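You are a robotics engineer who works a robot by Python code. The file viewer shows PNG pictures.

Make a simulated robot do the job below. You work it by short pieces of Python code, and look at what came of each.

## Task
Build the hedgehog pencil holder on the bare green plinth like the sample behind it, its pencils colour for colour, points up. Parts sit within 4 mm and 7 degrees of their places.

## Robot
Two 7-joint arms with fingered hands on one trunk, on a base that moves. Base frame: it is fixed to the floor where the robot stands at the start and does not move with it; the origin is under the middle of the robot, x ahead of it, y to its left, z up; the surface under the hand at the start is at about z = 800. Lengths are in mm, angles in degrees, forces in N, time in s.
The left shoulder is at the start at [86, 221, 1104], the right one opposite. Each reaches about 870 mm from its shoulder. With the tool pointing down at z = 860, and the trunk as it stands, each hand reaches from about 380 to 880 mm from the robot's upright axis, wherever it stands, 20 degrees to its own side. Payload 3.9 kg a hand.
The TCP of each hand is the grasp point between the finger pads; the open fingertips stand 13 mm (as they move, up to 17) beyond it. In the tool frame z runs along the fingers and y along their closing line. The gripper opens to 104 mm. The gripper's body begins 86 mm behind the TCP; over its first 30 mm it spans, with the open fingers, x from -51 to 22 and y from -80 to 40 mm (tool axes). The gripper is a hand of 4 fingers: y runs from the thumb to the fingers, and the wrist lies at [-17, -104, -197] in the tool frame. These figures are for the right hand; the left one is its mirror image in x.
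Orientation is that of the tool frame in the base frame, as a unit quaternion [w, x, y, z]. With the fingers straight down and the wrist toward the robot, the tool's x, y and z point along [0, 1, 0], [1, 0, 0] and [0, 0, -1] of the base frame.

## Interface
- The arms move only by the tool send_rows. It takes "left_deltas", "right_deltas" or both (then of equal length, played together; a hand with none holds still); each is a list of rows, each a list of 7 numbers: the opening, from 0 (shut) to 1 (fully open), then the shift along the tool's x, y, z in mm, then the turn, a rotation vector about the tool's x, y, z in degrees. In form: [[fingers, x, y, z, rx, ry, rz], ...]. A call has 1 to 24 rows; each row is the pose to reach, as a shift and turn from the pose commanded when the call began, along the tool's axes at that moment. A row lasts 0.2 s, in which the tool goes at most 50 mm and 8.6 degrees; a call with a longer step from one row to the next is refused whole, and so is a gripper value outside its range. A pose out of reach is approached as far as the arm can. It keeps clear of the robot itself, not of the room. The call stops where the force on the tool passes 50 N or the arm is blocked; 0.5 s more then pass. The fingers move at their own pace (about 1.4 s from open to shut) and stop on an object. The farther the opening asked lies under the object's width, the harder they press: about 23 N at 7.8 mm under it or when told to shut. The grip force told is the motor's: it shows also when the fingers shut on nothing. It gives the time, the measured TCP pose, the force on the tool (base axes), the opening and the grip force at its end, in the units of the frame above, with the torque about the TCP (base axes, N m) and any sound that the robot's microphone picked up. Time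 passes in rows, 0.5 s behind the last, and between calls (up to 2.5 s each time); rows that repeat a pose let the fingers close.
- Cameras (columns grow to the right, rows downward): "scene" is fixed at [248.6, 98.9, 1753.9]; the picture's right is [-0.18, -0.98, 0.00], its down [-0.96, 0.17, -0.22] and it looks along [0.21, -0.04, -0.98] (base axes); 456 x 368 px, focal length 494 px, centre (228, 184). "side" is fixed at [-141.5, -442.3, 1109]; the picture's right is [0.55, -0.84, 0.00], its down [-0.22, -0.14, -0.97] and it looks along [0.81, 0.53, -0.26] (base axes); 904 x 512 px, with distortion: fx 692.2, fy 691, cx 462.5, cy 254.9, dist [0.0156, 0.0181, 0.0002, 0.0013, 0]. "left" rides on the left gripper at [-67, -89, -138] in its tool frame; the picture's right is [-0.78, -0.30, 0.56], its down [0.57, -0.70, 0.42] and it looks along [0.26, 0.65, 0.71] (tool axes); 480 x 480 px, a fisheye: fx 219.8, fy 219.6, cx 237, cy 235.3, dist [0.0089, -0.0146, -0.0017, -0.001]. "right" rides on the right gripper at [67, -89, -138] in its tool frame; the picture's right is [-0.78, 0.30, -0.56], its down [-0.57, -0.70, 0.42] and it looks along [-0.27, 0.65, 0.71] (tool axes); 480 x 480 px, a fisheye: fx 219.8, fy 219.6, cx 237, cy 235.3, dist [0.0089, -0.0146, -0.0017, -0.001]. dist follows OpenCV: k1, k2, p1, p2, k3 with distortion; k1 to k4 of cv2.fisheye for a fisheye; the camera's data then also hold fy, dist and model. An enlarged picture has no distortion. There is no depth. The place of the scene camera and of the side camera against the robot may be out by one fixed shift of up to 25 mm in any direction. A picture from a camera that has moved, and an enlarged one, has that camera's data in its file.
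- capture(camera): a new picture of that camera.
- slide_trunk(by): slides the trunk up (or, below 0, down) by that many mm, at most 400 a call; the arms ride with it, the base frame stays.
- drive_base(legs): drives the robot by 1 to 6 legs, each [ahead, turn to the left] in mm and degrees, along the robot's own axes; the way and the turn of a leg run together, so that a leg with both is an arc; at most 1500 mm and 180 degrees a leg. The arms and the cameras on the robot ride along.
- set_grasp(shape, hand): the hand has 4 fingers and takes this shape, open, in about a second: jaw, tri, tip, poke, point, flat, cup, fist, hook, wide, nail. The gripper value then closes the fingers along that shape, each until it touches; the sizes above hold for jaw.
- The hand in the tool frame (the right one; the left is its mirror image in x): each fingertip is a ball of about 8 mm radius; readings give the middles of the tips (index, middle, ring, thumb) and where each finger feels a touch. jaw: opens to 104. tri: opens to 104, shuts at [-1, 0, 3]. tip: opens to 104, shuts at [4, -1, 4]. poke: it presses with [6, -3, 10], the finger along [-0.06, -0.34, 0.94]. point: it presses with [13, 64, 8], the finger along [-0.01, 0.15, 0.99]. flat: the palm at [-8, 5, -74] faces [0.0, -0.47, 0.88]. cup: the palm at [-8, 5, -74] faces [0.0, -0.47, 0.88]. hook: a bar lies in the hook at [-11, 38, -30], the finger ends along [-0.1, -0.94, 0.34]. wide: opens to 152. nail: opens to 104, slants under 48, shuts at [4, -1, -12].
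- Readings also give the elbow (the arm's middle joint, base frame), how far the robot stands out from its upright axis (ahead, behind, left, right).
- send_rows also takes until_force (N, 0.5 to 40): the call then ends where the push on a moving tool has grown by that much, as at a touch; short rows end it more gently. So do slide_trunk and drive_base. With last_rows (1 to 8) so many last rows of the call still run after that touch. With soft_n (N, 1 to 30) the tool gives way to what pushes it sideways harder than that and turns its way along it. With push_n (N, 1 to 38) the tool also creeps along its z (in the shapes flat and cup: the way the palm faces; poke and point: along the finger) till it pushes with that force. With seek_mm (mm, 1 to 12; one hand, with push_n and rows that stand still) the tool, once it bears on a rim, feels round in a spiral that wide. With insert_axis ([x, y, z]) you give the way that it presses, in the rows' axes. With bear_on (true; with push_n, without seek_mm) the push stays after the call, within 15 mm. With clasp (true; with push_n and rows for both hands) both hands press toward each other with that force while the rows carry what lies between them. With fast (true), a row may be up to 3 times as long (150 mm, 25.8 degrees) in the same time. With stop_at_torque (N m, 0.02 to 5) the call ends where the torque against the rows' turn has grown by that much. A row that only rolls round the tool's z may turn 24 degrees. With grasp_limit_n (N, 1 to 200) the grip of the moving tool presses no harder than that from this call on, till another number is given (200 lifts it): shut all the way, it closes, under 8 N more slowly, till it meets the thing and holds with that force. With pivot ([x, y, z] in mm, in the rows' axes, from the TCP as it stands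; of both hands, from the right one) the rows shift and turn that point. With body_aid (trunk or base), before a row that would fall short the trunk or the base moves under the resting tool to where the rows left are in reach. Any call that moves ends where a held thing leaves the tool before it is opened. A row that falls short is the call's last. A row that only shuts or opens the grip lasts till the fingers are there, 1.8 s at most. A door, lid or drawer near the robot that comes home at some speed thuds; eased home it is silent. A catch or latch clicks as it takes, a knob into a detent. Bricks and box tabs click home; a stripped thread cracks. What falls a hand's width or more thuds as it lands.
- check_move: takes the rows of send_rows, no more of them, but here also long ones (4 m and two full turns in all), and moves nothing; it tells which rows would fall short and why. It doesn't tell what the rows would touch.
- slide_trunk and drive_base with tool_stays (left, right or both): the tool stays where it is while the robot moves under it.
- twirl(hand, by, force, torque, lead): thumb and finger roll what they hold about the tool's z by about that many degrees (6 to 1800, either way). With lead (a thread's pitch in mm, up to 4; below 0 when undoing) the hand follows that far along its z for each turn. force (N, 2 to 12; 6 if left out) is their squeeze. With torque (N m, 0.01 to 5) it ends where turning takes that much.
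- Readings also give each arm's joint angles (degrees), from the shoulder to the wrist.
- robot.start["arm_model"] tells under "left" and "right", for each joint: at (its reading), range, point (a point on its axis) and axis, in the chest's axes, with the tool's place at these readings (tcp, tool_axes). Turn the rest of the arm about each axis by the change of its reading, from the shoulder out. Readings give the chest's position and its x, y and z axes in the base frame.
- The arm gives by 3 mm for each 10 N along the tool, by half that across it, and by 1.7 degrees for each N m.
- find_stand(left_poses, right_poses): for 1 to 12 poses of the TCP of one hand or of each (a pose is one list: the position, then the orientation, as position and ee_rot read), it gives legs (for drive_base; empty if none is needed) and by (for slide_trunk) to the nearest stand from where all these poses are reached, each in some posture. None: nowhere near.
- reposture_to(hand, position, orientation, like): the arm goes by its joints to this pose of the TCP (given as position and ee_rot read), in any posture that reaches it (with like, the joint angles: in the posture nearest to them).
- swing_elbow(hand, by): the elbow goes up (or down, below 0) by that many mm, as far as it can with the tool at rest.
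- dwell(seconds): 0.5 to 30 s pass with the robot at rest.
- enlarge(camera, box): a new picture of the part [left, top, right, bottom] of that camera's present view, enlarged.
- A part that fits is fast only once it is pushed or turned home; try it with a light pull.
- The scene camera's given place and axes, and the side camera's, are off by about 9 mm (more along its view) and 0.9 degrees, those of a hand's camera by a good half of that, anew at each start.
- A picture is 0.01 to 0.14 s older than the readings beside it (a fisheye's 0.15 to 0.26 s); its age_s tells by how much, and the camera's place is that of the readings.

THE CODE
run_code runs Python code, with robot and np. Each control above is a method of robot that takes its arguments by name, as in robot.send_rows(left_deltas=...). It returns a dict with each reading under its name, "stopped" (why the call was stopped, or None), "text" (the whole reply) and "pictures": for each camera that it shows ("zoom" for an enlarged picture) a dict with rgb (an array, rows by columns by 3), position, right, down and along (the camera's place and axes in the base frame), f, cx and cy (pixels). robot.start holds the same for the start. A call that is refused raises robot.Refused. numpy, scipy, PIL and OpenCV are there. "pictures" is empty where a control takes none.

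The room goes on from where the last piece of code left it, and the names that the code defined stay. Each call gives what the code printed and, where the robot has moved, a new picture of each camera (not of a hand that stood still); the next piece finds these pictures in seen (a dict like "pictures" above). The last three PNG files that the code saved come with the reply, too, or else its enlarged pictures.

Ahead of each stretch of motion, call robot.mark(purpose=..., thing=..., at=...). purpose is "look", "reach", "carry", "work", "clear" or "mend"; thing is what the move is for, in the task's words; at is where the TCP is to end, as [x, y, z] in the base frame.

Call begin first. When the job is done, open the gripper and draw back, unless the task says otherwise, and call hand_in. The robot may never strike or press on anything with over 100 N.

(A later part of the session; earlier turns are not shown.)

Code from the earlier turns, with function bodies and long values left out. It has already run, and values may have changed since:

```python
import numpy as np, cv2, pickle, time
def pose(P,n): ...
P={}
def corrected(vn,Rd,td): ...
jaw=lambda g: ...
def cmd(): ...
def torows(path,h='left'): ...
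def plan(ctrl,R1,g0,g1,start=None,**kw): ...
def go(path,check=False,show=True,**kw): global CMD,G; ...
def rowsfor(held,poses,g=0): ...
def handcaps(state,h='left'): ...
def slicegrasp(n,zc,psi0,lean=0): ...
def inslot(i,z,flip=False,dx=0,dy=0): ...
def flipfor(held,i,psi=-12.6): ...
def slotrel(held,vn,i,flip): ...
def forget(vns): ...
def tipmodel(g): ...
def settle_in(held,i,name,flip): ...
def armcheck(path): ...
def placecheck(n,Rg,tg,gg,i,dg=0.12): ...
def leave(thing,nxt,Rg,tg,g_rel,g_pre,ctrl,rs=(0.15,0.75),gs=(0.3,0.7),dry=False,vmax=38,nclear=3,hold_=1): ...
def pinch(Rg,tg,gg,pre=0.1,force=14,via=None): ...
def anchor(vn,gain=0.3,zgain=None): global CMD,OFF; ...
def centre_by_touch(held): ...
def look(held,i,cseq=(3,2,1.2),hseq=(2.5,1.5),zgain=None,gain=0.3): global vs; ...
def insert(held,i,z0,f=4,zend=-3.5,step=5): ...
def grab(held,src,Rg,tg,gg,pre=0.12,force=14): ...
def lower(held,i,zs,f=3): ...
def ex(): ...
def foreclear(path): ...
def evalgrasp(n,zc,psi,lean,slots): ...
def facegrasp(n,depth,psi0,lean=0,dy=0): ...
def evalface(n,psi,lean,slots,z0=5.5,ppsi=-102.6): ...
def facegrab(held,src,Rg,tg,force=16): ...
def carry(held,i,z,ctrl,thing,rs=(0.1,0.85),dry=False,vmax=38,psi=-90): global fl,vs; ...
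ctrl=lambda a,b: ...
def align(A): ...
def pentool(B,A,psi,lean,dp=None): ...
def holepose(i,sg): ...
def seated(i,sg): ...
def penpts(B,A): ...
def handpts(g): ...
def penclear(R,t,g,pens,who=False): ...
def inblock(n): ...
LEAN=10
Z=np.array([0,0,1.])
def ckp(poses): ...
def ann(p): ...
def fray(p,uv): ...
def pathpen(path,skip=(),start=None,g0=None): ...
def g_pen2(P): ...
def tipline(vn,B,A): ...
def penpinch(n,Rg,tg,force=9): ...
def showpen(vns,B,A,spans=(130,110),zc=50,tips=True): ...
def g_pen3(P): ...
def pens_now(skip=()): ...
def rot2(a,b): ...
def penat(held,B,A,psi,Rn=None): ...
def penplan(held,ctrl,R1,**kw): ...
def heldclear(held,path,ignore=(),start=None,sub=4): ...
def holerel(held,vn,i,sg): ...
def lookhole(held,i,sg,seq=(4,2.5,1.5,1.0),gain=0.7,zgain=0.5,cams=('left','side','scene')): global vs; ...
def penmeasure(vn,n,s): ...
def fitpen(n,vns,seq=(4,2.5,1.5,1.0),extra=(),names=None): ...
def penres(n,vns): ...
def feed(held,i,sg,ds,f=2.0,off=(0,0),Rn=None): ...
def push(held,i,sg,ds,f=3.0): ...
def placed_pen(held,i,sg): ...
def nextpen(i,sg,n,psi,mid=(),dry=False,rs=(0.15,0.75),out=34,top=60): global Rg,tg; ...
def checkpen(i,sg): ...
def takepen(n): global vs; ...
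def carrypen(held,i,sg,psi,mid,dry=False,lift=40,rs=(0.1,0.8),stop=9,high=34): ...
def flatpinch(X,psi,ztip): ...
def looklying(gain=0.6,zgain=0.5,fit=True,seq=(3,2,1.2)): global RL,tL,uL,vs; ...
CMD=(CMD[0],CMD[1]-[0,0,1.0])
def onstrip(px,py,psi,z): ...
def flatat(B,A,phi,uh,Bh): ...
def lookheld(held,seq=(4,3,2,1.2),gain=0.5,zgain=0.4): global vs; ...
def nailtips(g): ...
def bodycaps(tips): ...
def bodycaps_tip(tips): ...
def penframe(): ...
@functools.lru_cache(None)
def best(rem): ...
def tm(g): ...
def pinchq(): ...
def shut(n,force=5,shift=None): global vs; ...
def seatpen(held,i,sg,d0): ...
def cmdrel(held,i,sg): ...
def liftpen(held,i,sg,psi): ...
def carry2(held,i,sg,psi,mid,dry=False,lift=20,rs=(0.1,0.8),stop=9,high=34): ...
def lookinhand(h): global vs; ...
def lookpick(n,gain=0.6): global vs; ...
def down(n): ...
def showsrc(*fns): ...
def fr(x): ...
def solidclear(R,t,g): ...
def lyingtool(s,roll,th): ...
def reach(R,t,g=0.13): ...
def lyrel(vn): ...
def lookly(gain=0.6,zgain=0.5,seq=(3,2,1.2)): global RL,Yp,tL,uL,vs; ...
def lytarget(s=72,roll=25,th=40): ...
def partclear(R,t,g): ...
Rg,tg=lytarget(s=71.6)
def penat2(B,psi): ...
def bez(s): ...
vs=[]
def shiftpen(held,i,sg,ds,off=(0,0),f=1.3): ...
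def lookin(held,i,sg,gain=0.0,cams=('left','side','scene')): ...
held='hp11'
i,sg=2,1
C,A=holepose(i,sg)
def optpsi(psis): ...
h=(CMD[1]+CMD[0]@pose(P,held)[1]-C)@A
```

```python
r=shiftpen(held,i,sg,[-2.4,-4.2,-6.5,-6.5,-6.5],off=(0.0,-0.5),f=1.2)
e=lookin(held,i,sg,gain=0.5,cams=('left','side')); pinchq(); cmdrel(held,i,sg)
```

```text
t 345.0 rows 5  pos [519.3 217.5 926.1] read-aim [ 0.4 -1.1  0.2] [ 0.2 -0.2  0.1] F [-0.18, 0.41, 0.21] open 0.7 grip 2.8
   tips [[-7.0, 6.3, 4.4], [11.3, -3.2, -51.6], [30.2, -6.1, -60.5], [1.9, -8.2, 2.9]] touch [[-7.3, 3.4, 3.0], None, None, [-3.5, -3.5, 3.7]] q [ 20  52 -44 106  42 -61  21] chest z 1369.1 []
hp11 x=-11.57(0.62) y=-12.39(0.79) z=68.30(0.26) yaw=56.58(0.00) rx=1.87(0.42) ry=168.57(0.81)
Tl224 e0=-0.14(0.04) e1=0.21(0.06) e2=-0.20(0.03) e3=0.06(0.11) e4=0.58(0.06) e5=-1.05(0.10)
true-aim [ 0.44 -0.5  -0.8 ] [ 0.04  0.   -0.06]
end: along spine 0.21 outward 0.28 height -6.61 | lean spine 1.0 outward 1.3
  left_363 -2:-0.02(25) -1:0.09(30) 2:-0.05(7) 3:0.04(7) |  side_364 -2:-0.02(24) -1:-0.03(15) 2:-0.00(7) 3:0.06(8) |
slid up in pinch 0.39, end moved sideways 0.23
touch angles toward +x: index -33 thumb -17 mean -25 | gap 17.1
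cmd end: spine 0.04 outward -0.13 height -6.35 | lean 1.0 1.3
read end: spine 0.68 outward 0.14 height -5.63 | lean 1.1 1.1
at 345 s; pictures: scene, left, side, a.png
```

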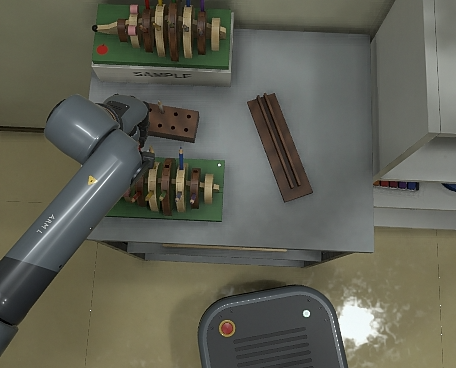

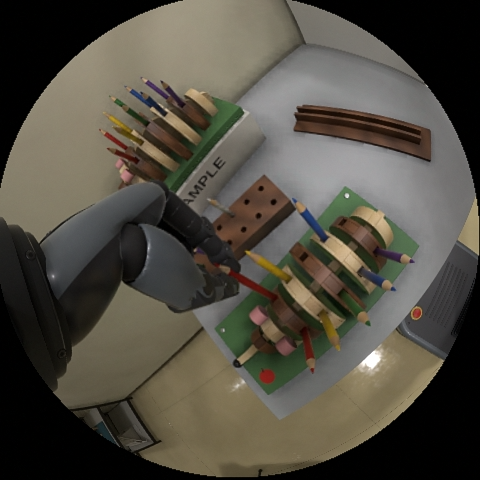

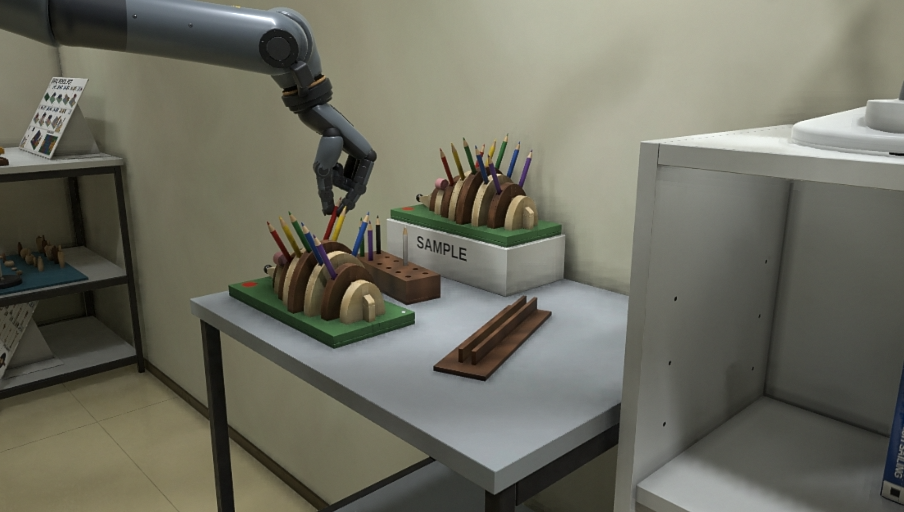

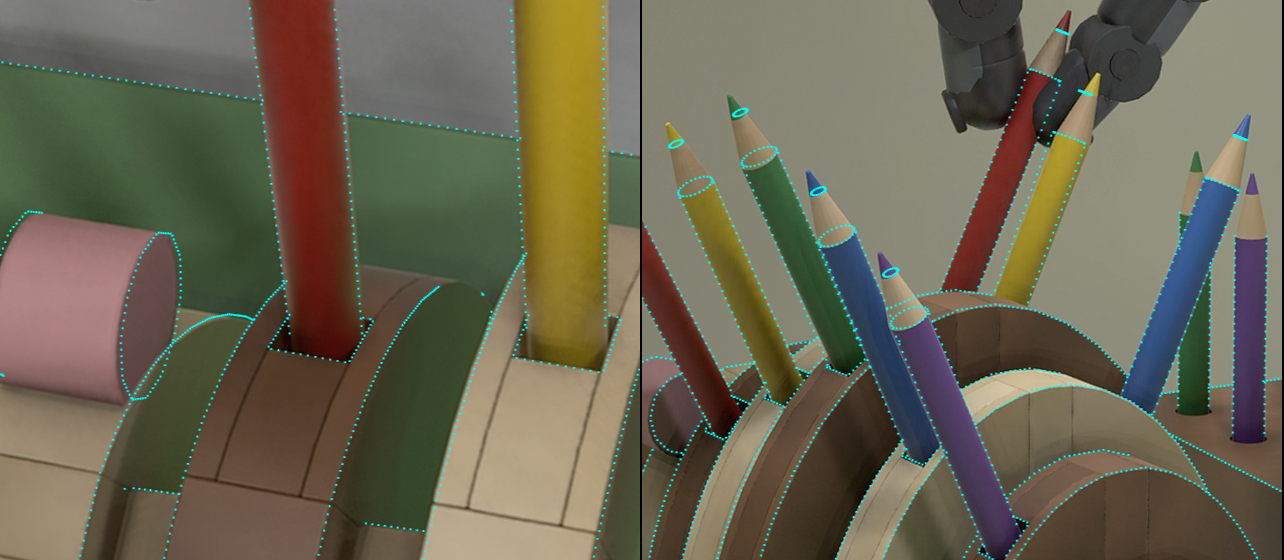

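```python
r=push(held,i,sg,[-9.5,-13.5,-18,-22.5,-25,-26,-26],f=2.0); cmdrel(held,i,sg)
if not r['stopped']:
    print(placed_pen(held,i,sg))
    for psi in(-75,-60,-45,-30,-15,0):
        R_,t_=pentool(inblock('p01')[0],Z,psi,LEAN); print(psi,end=' '); pathpen([(R_,t_+[0,0,z],0.13) for z in(12,0,-2)],('p01',),start=(R_,t_+[0,0,30]),g0=0.13)
    nextpen(2,1,'p01',-30,mid=[[560,222,968]],dry=True,out=34,top=48)
```

```text
t 346.6 rows 7  pos [510.1 220.6 909.1] read-aim [-0.2 -1.1  1. ] [ 0.2 -0.2  0.2] F [-0.9, 0.1, 0.2] open 0.7 grip 2.9
   tips [[-7.0, 5.0, 3.4], [11.3, -3.2, -51.6], [30.2, -6.1, -60.5], [1.9, -8.2, 2.9]] touch [[-6.4, 2.4, 3.4], None, None, [-4.6, -2.1, 2.8]] q [ 18  52 -45 105  41 -59  21] chest z 1369.1 []
cmd end: spine -1.21 outward -1.58 height -25.97 | lean 1.0 1.3
read end: spine -0.26 outward -1.75 height -25.10 | lean 1.1 1.1
Q2f
-75 hand to pencils (5.7, 'thumbtip', 2)
-60 hand to pencils (9.6, 'thumbtip', 2)
-45 hand to pencils (13.5, 'thumbtip', 2)
-30 hand to pencils (11.4, 'middlebase', 2)
-15 hand to pencils (9.8, 'index', 2)
0 hand to pencils (4.8, 'index', 2)
hand to pencils (13.6, 'index', 0)
hand to pencils (8.0, 'thumbtip', 0)
clearance: thumbtip-H2 27.4 (row 0), indextip-H3 29.1 (row 0), thumbtip-block 41.8 (row 11), index-H4 50.4 (row 0), index-splinth 67.9 (row 11), middle-H1 68.2 (row 0)
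rows 13 every row is in reach

[[510, 222, 908], [514, 221, 916], [521, 219, 932], [528, 218, 944], [547, 220, 959], [564, 223, 960], [580, 226, 955], [594, 228, 938], [599, 229, 915], [599, 229, 904], [599, 229, 895], [599, 229, 890], [599, 229, 890]]
at 347 s; pictures: scene, left, side
```

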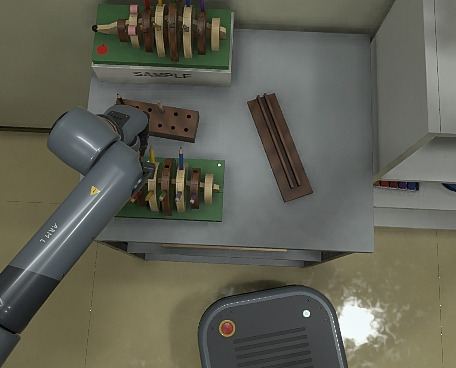

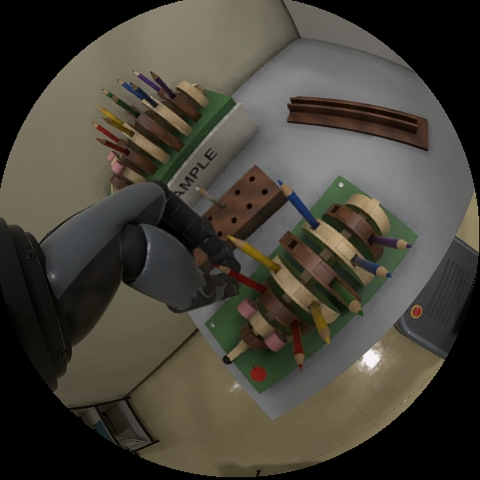

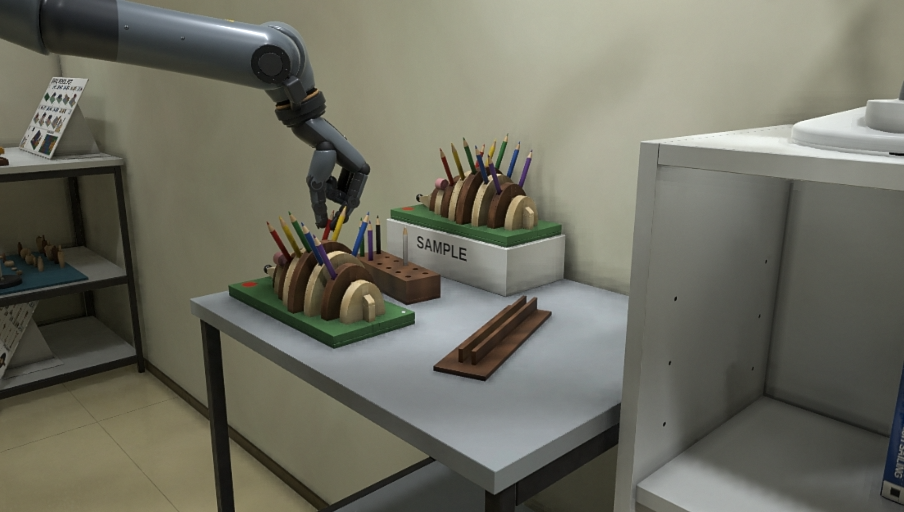

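```python
nextpen(2,1,'p01',-35,mid=[[560,222,968]],out=34,top=48)
```

```text
hand to pencils (13.6, 'index', 0)
hand to pencils (7.9, 'thumbtip', 0)
clearance: thumbtip-H2 27.4 (row 0), indextip-H3 29.1 (row 0), thumbtip-block 41.8 (row 11), index-H4 50.4 (row 0), middle-H1 68.2 (row 0), index-splinth 68.6 (row 11)
rows 13 every row is in reach

t 350.7 rows 10  pos [599.4 228.5 891.9] read-aim [-0.2 -0.5  1.8] [-0.1  0.1  0.2] F [-0.1, 0.4, 0.6] open 13.4 grip 0.0
   tips [[-7.5, 13.7, 3.3], [10.6, -3.6, -46.6], [30.0, -8.0, -55.0], [0.3, -15.6, 3.4]] touch None q [ 15  40 -43  90   6 -42  40] chest z 1368.9 []
Tl225 e0=-0.01(0.02) e1=0.00(0.02) e2=-0.06(0.01) e3=0.24(0.04) e4=1.21(0.02) e5=0.46(0.05)
true-aim [0.07 0.69 2.27] [-0.09  0.06  0.11]
pinch middle - pencil axis: across -0.74 along -0.55 | below tip 7.5 | tip gap 30.3
pencil in tool [-6.53 -2.22 17.48] wanted [-4.1  -0.7   3.49]
end: along spine -0.00 outward 0.15 height -26.96 | lean spine -0.1 outward -0.2
  side_367 -2:-0.01(15) -1:0.00(14) 2:0.00(7) 3:-0.00(7) |
at 351 s; pictures: scene, left, side, a.png, b.png
```

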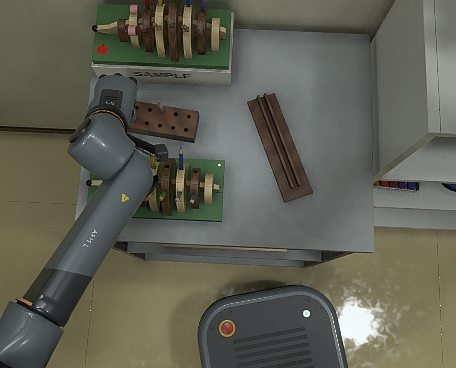

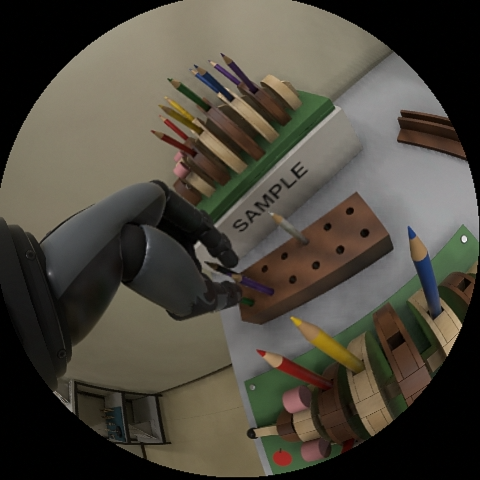

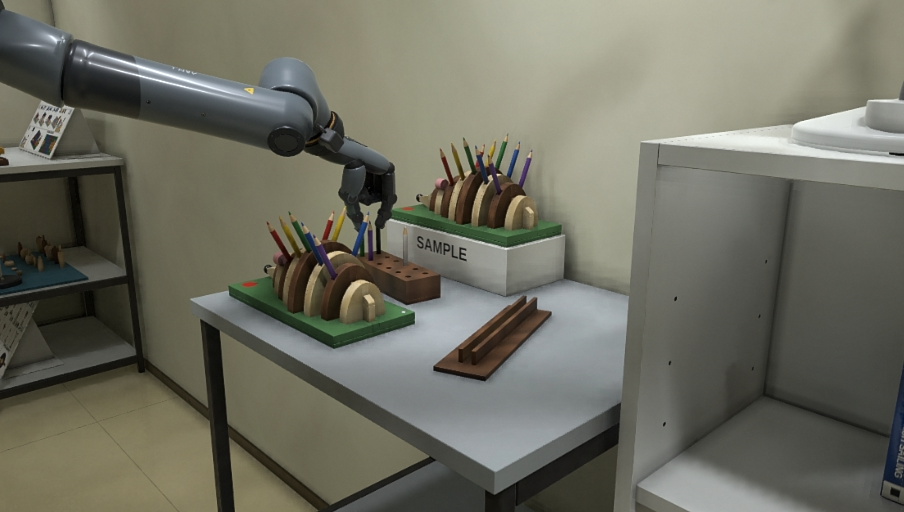

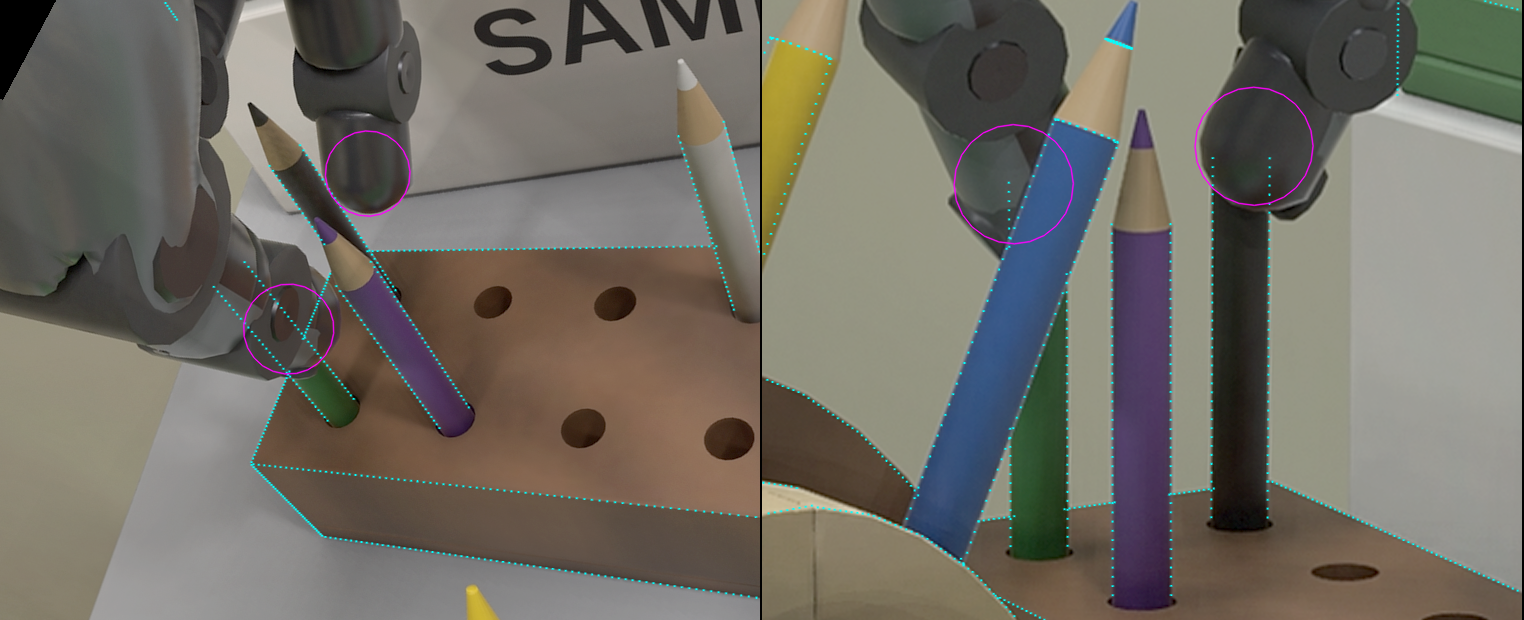

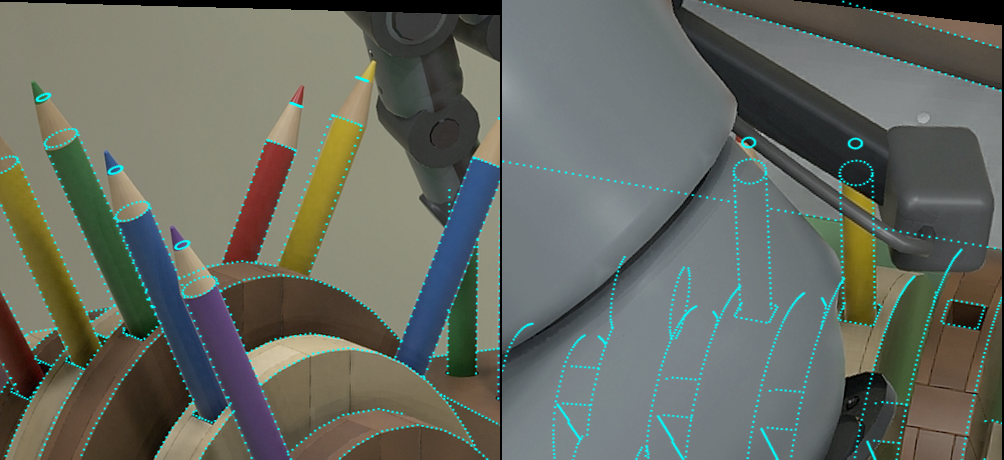

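```python
down('p01')
```

```text
t 351.8 rows 5  pos [598.8 228.3 876.4] read-aim [-0.8 -0.7 -1.7] [-0.1  0.1  0.2] F [-0.25, 0.28, -0.63] open 13.4 grip 0.0
   tips [[-7.5, 13.7, 3.3], [10.6, -3.6, -46.6], [30.0, -8.0, -55.0], [0.3, -15.6, 3.4]] touch None q [ 14  39 -43  88   5 -40  40] chest z 1368.9 []
Tl227 e0=0.01(0.02) e1=-0.01(0.02) e2=-0.05(0.01) e3=0.17(0.03) e4=0.30(0.02) e5=0.65(0.05)
true-aim [-0.6  -0.42 -1.03] [-0.07  0.04  0.12]
pinch middle - pencil axis: across 0.50 along -0.63 | below tip 22.8 | tip gap 30.3
pencil in tool [-3.17 -0.12  2.65] wanted [-4.1  -0.7   3.49]
at 352 s; pictures: scene, left, side, a.png
```

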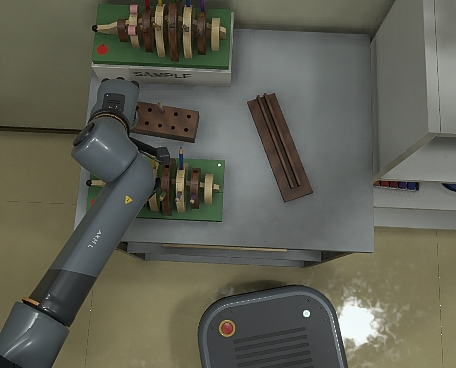

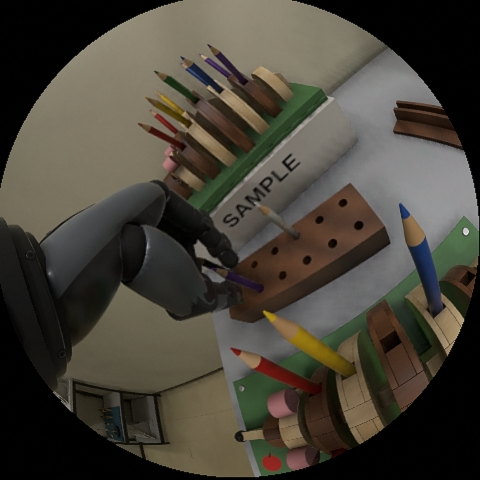

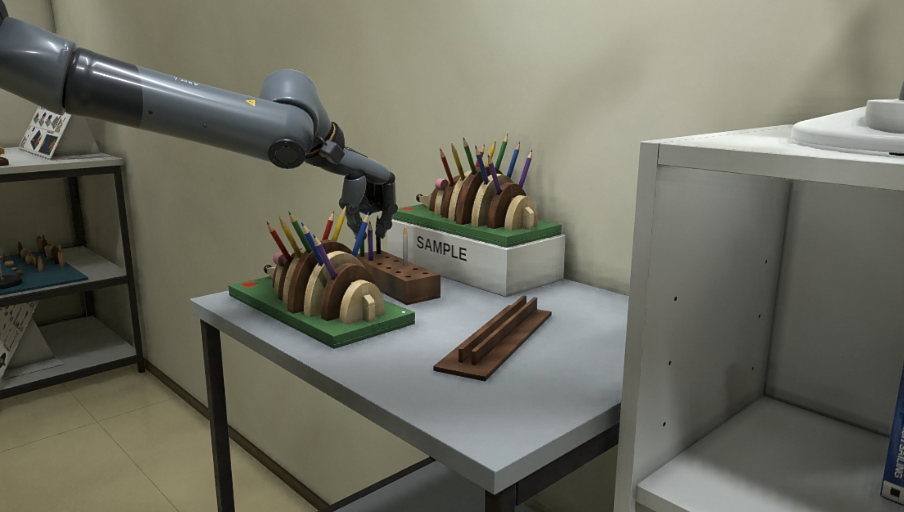

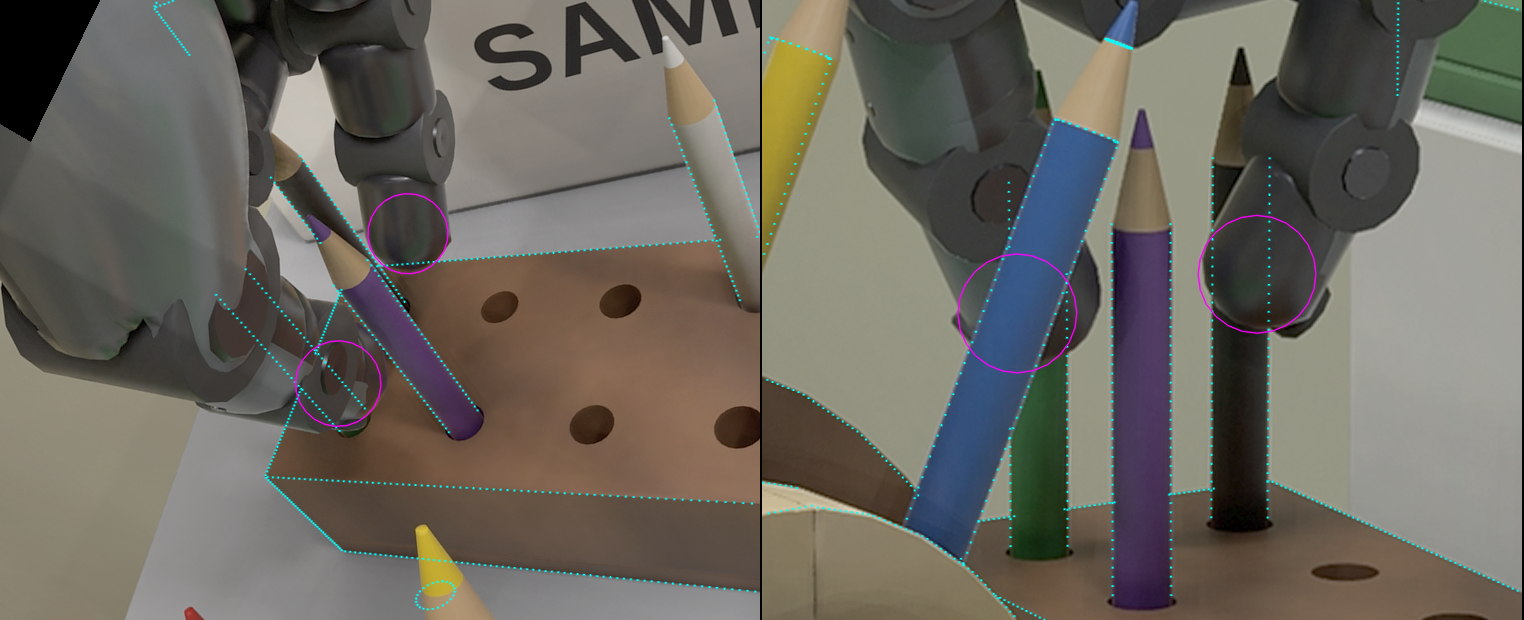

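```python
Xw=Rg@penframe()[1][:,0]*np.array([1,1,0])
shut('p01',shift=CMD[1]+Xw*0.5); held='hp01'; i,sg=6,1
C,A=holepose(i,sg); pens=pens_now(); optpsi((-60,-45,-30,-15,0,10))
```

```text
t 353.6 rows 4  pos [600.  228.5 877.1] read-aim [ 0.2 -0.9 -1. ] [-0.1  0.1  0.2] F [0.14, 0.28, 0.39] open 1.0 grip 5.5
   tips [[-6.4, 7.2, 4.2], [11.2, -2.9, -53.9], [29.8, -6.3, -63.4], [1.2, -10.0, 3.1]] touch [[-4.4, 3.0, 3.6], None, None, [-2.0, -4.0, 3.5]] q [ 14  39 -43  87   5 -40  40] chest z 1368.9 []
touch angles toward +x: index 2 thumb -4 mean -1 | gap 18.8
true-aim [ 0.22 -0.18 -1.33] [-0.01  0.01  0.1 ]
  left_371 -2:0.15(11) -1:-0.15(19) 2:-0.07(4) 3:0.07(7) |  side_372 -2:0.06(15) -1:0.09(17) 2:0.09(7) 3:0.16(7) |
pencil in tool [-3.26 -0.33  3.5 ]
lean [0.9 0.7]
-60 [(6.1, 'thumbtip'), (5.9, 'thumbtip')] (19.2, 'thumbtip', 'H5') view angle 38 [ 408.  104. 1065.] ok
-45 [(8.8, 'thumbtip'), (9.9, 'thumbtip')] (20.5, 'thumbtip', 'H5') view angle 23 [ 412.   69. 1060.] ok
-30 [(9.1, 'ring'), (9.1, 'ring')] (22.3, 'thumbtip', 'H5') view angle 8 [ 424.   37. 1051.] ok
-15 [(9.3, 'ring'), (9.3, 'ring')] (24.6, 'thumbtip', 'H5') view angle 7 [ 443.   10. 1040.] ok
0 [(7.2, 'middle'), (7.2, 'middle')] (27.1, 'thumbtip', 'H5') view angle 22 [ 469.  -10. 1027.] ok
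10 [(5.3, 'middle'), (5.3, 'middle')] (27.1, 'thumbtip', 'H6') view angle 32 [ 488.  -19. 1018.] ok
at 354 s; pictures: scene, left, side, a.png
```

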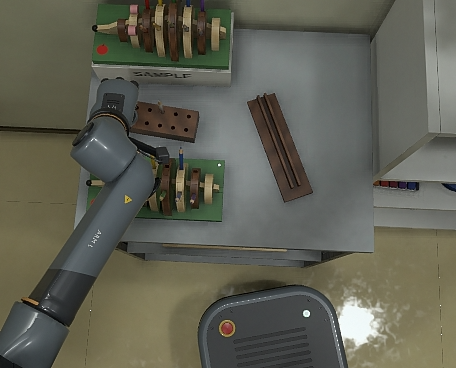

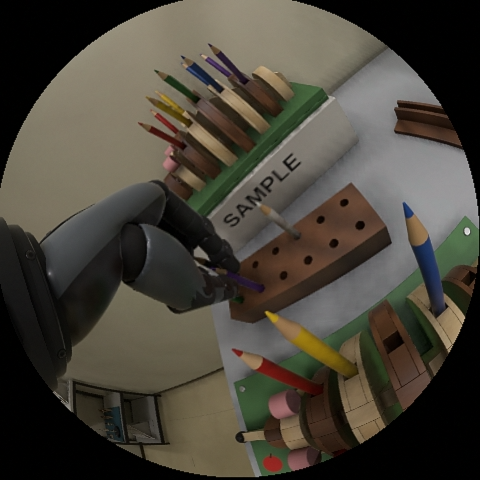

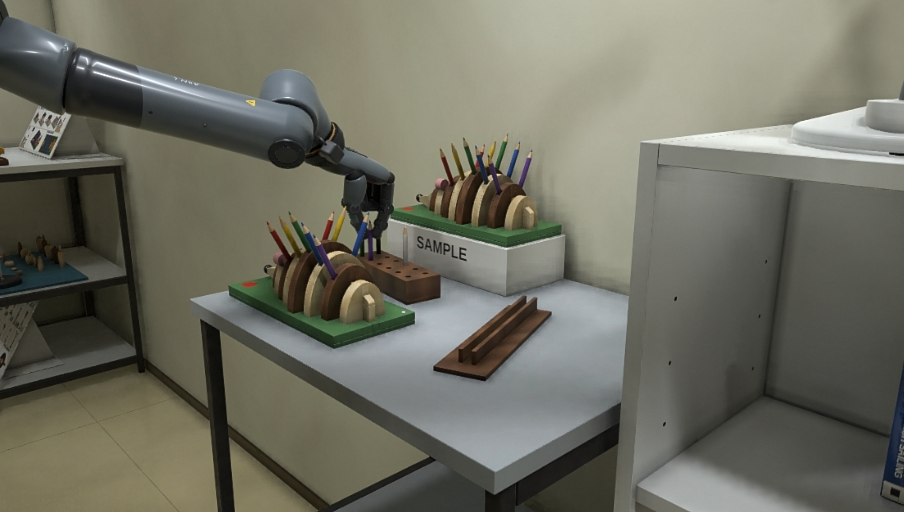

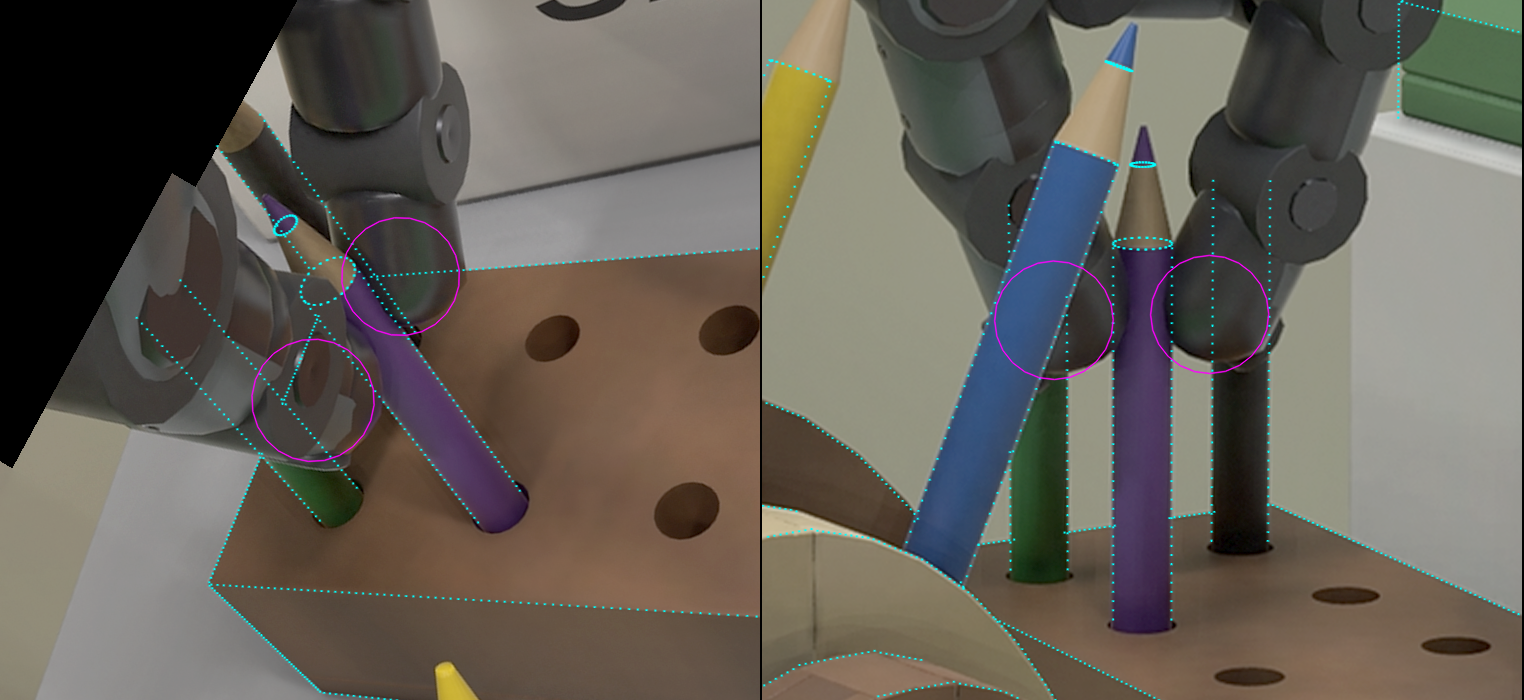

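```python
carrypen(held,i,sg,-45,[[-6,-8,85],[568,160,912],[525,112,908]],dry=True,high=28,stop=8)
```

```text
pencil to: H6 6.9 (row 10), block 14.8 (row 0), Q5f 17.8 (row 8), p00 22.1 (row 0), p13 31.6 (row 3)
hand to pencils (11.7, 'thumbtip', 13)
hand to pencils (8.6, 'thumbtip', 1)
clearance: thumbtip-H5 22.6 (row 17), thumbtip-block 31.9 (row 0), ring-H4 63.9 (row 17), thumbtip-table 65.7 (row 0), thumbMP-H1 66.4 (row 0), indexbase-splinth 67.0 (row 0)
rows 16 every row is in reach

[[598, 226, 813], [598, 226, 826], [598, 226, 847], [596, 223, 860], [590, 211, 882], [580, 191, 899], [567, 166, 906], [550, 143, 909], [528, 125, 907], [502, 119, 900], [483, 120, 891], [476, 121, 884], [474, 121, 878], [473, 122, 876], [473, 122, 876], [473, 122, 876]]
at 354 s; pictures: scene, side
```

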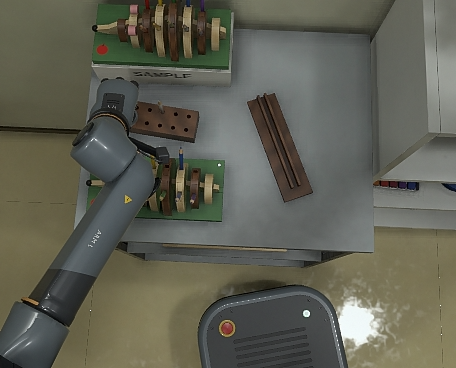

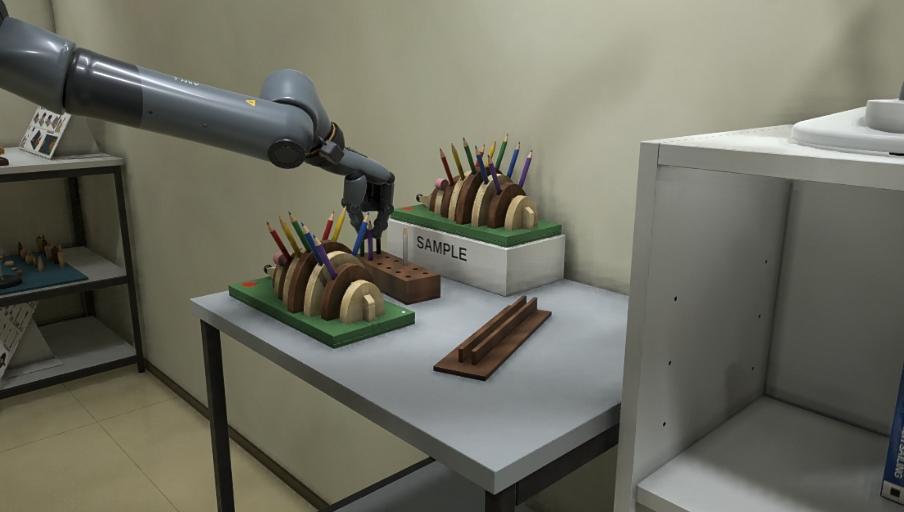

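```python
e=carrypen(held,i,sg,-45,[[-6,-8,85],[568,160,912],[525,112,908]],high=28,stop=8); cmdrel(held,i,sg); pinchq()
```

```text
pencil to: H6 6.9 (row 10), block 14.8 (row 0), Q5f 17.8 (row 8), p00 22.1 (row 0), p13 31.6 (row 3)
hand to pencils (11.7, 'thumbtip', 13)
hand to pencils (8.6, 'thumbtip', 1)
clearance: thumbtip-H5 22.6 (row 17), thumbtip-block 31.9 (row 0), ring-H4 63.9 (row 17), thumbtip-table 65.7 (row 0), thumbMP-H1 66.4 (row 0), indexbase-splinth 67.0 (row 0)
rows 16 every row is in reach

t 356.9 rows 16  pos [500.7 116.2 939. ] read-aim [-0.5 -1.5 -0.7] [ 0.2 -0.2 -0.1] F [0.04, -0.08, 0.04] open 1.1 grip 5.2
   tips [[-6.4, 7.2, 4.2], [10.9, -1.2, -54.5], [29.8, -5.1, -63.0], [1.2, -10.0, 3.1]] touch [[-4.6, 2.3, 4.1], None, None, [-2.3, -4.0, 3.0]] q [ 24  40 -51 108  28 -75  33] chest z 1368.7 []
hp01 x=-14.30(0.36) y=-8.12(0.29) z=68.38(0.23) yaw=7.24(0.00) rx=5.77(0.38) ry=169.80(0.41)
Tl231 e0=-0.13(0.04) e1=0.11(0.06) e2=-0.09(0.03) e3=0.57(0.12) e4=1.32(0.08) e5=-0.13(0.13)
true-aim [ 0.06 -0.16 -0.81] [ 0.1  -0.13 -0.14]
end: along spine 1.10 outward 0.50 height 7.41 | lean spine 0.2 outward -0.5
  left_373 -2:-0.01(25) -1:0.04(33) 0:-0.03(7) 2:-0.08(4) 3:0.05(7) |  side_374 -2:0.06(29) -1:0.02(29) 1:0.67(8) 2:-0.16(8) 3:-0.09(8) |
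cmd end: spine 1.12 outward 0.27 height 7.77 | lean 0.1 -0.5
read end: spine 2.38 outward 0.31 height 7.41 | lean 0.3 -0.6
touch angles toward +x: index -4 thumb -6 mean -5 | gap 18.8
at 357 s; pictures: scene, left, side, a.png
```

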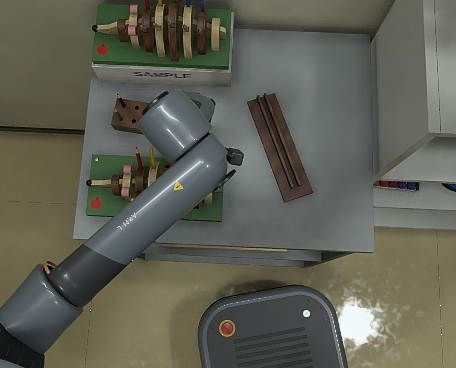

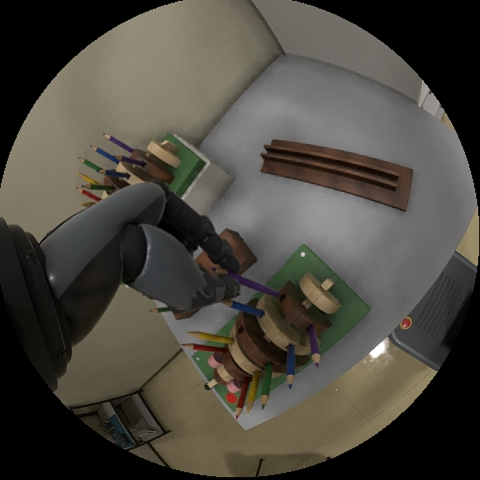

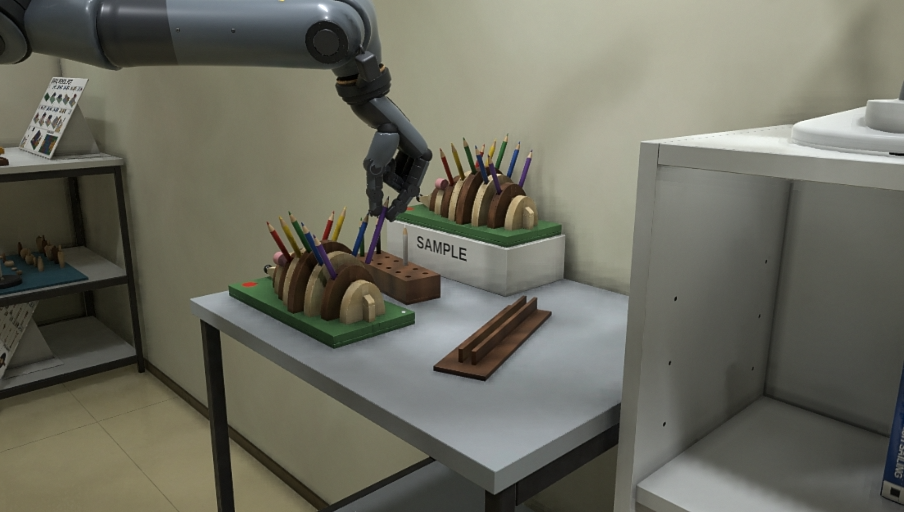

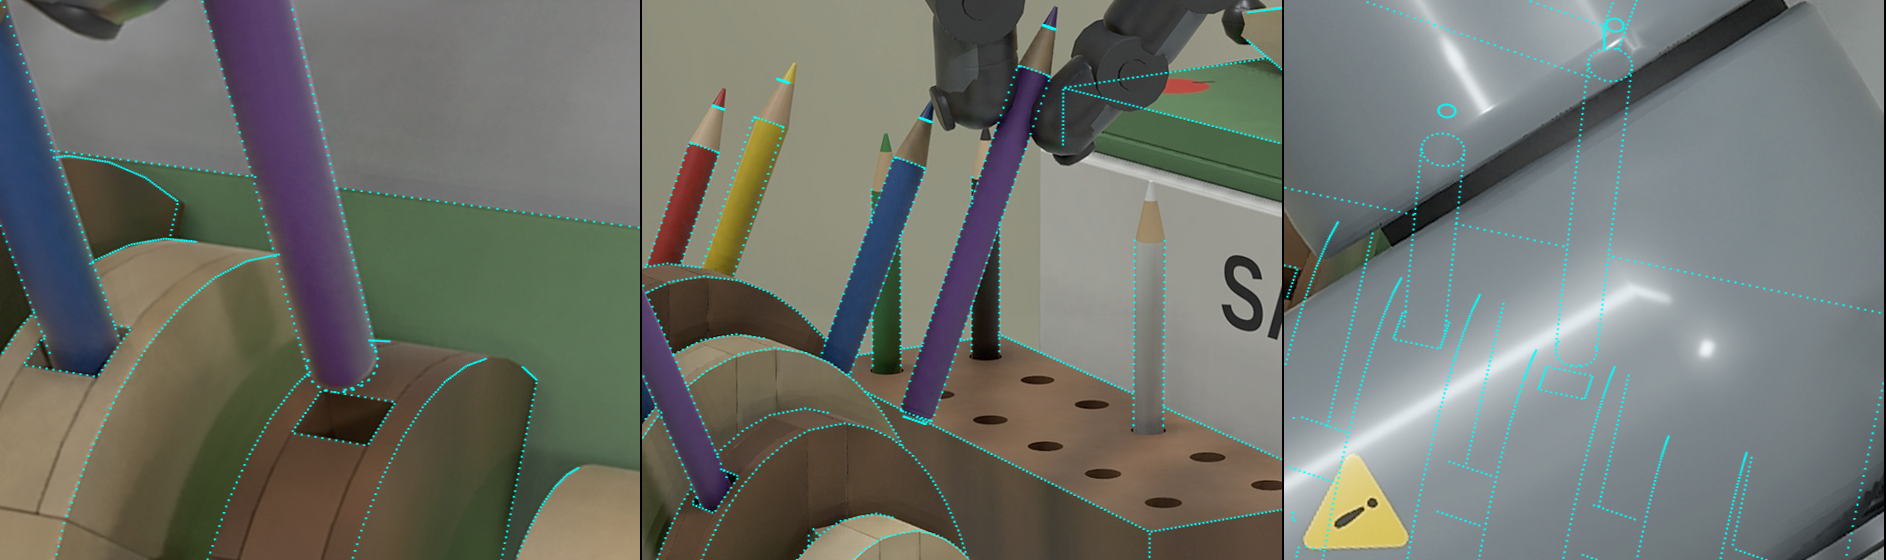

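```python
r=shiftpen(held,i,sg,[6,3.8,3.0,3.0,3.0],off=(-1.1,-0.5),f=1.5)
e=lookhole(held,i,sg,(2.5,1.5,1.0),gain=0.4,cams=('left','side')); penres(held,vs); cmdrel(held,i,sg)
```

```text
t 358.1 rows 5  pos [498.3 117.8 935.9] read-aim [-0.8 -1.4  0.8] [ 0.2 -0.2  0. ] F [-0.46, -0.29, 0.27] open 1.1 grip 5.3
   tips [[-6.4, 7.2, 4.2], [10.9, -1.2, -54.5], [29.8, -5.1, -63.0], [1.2, -10.0, 3.1]] touch [[-4.4, 3.1, 3.9], None, None, [-1.5, -3.6, 3.2]] q [ 24  40 -52 108  28 -74  33] chest z 1368.7 []
hp01 x=-14.09(0.36) y=-7.87(0.33) z=68.10(0.24) yaw=7.24(0.00) rx=5.46(0.40) ry=170.14(0.41)
Tl232 e0=-0.10(0.04) e1=0.07(0.06) e2=-0.06(0.03) e3=0.71(0.12) e4=1.29(0.08) e5=-1.75(0.13)
true-aim [-0.12 -0.07 -0.98] [ 0.06 -0.08 -0.01]
end: along spine -0.06 outward 0.43 height 2.41 | lean spine 0.4 outward -0.9
  left_376 -2:-0.02(25) -1:-0.11(31) 0:0.11(4) 2:-0.06(4) 3:0.06(7) |  side_377 -2:0.12(30) -1:-0.00(30) 1:0.74(5) 2:-0.11(7) 3:-0.08(8) |
cmd end: spine -0.05 outward 0.24 height 2.88 | lean 0.4 -0.9
read end: spine 1.26 outward -0.60 height 3.83 | lean 0.5 -1.0
at 358 s; pictures: scene, left, side, a.png
```

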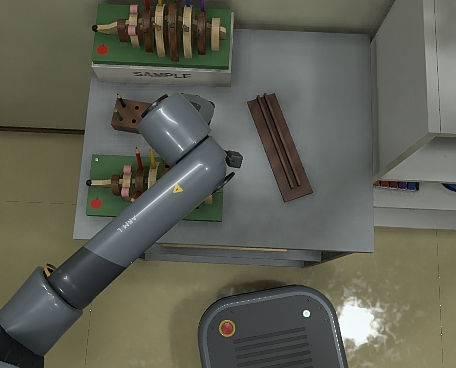

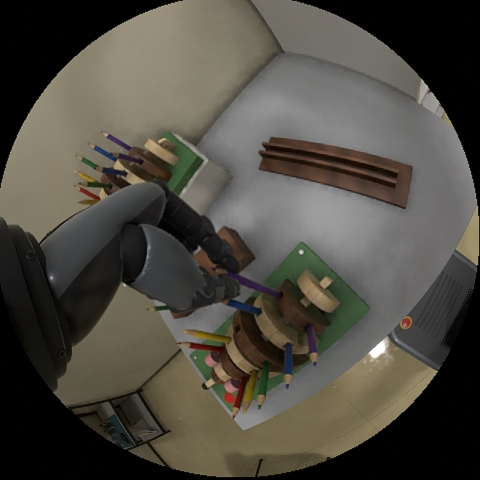

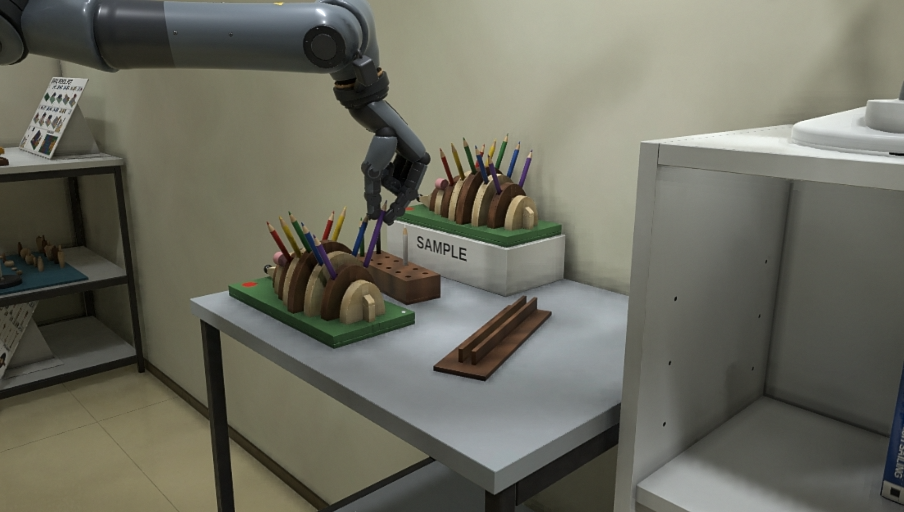

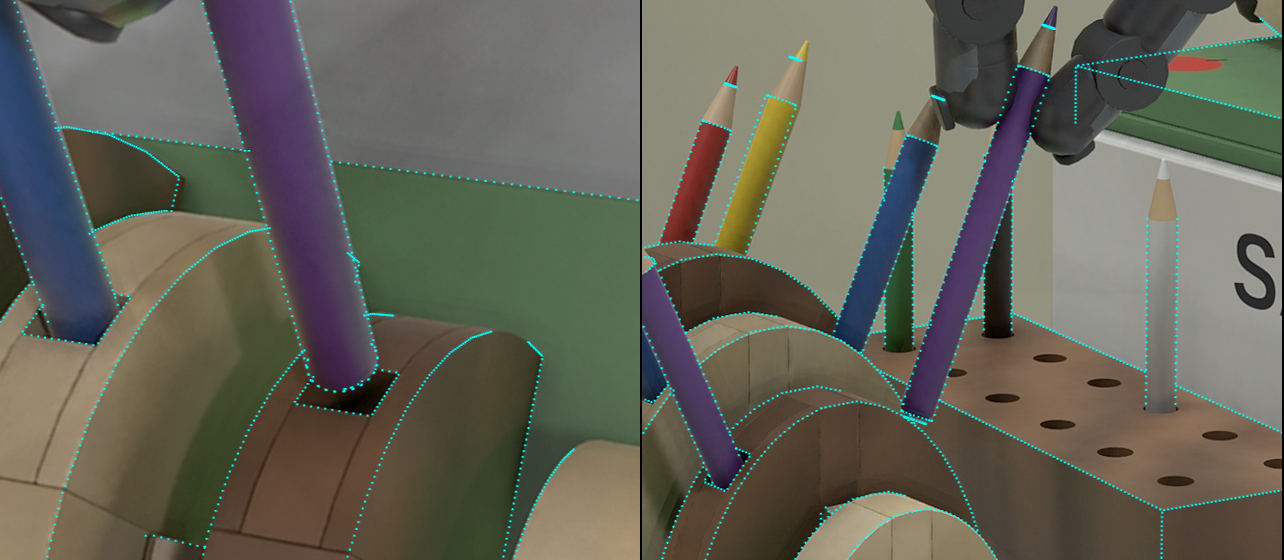

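```python
r=shiftpen(held,i,sg,[1.6,0.2,-0.9,-0.9,-0.9],off=(0.05,-0.45),f=1.2)
e=lookin(held,i,sg,cams=('left','side')); pinchq(); cmdrel(held,i,sg)
```

```text
t 359.3 rows 5  pos [496.3 120.4 933.4] read-aim [-0.9  0.9  2. ] [ 0.1 -0.1  0. ] F [-0.05, 0.26, 0.23] open 0.8 grip 5.1
   tips [[-7.0, 7.5, 4.0], [10.9, -1.2, -54.5], [29.8, -5.1, -63.0], [0.2, -8.8, 3.4]] touch [[-5.1, 3.4, 4.0], None, None, [-1.5, -3.8, 3.2]] q [ 23  40 -52 108  28 -74  33] chest z 1368.7 []
hp01 x=-14.49(0.39) y=-7.59(0.32) z=68.33(0.24) yaw=7.24(0.00) rx=5.54(0.38) ry=169.94(0.43)
Tl233 e0=-0.11(0.04) e1=0.07(0.06) e2=-0.04(0.03) e3=1.05(0.12) e4=0.14(0.07) e5=-0.56(0.12)
true-aim [0.2  1.05 1.47] [ 0.03 -0.05  0.01]
end: along spine -0.72 outward -0.55 height 0.17 | lean spine 0.2 outward -0.7
  left_378 -2:0.02(24) -1:-0.11(31) 0:0.09(4) 2:-0.05(4) 3:0.05(7) |  side_379 -2:0.09(29) -1:0.06(29) 2:-0.03(7) 3:0.00(8) |
slid up in pinch -0.26, end moved sideways 0.47
touch angles toward +x: index 1 thumb 5 mean 3 | gap 17.8
cmd end: spine 0.39 outward 0.03 height -1.16 | lean 0.2 -0.7
read end: spine -0.46 outward -1.62 height 0.27 | lean 0.3 -0.8
at 359 s; pictures: scene, side, a.png
```

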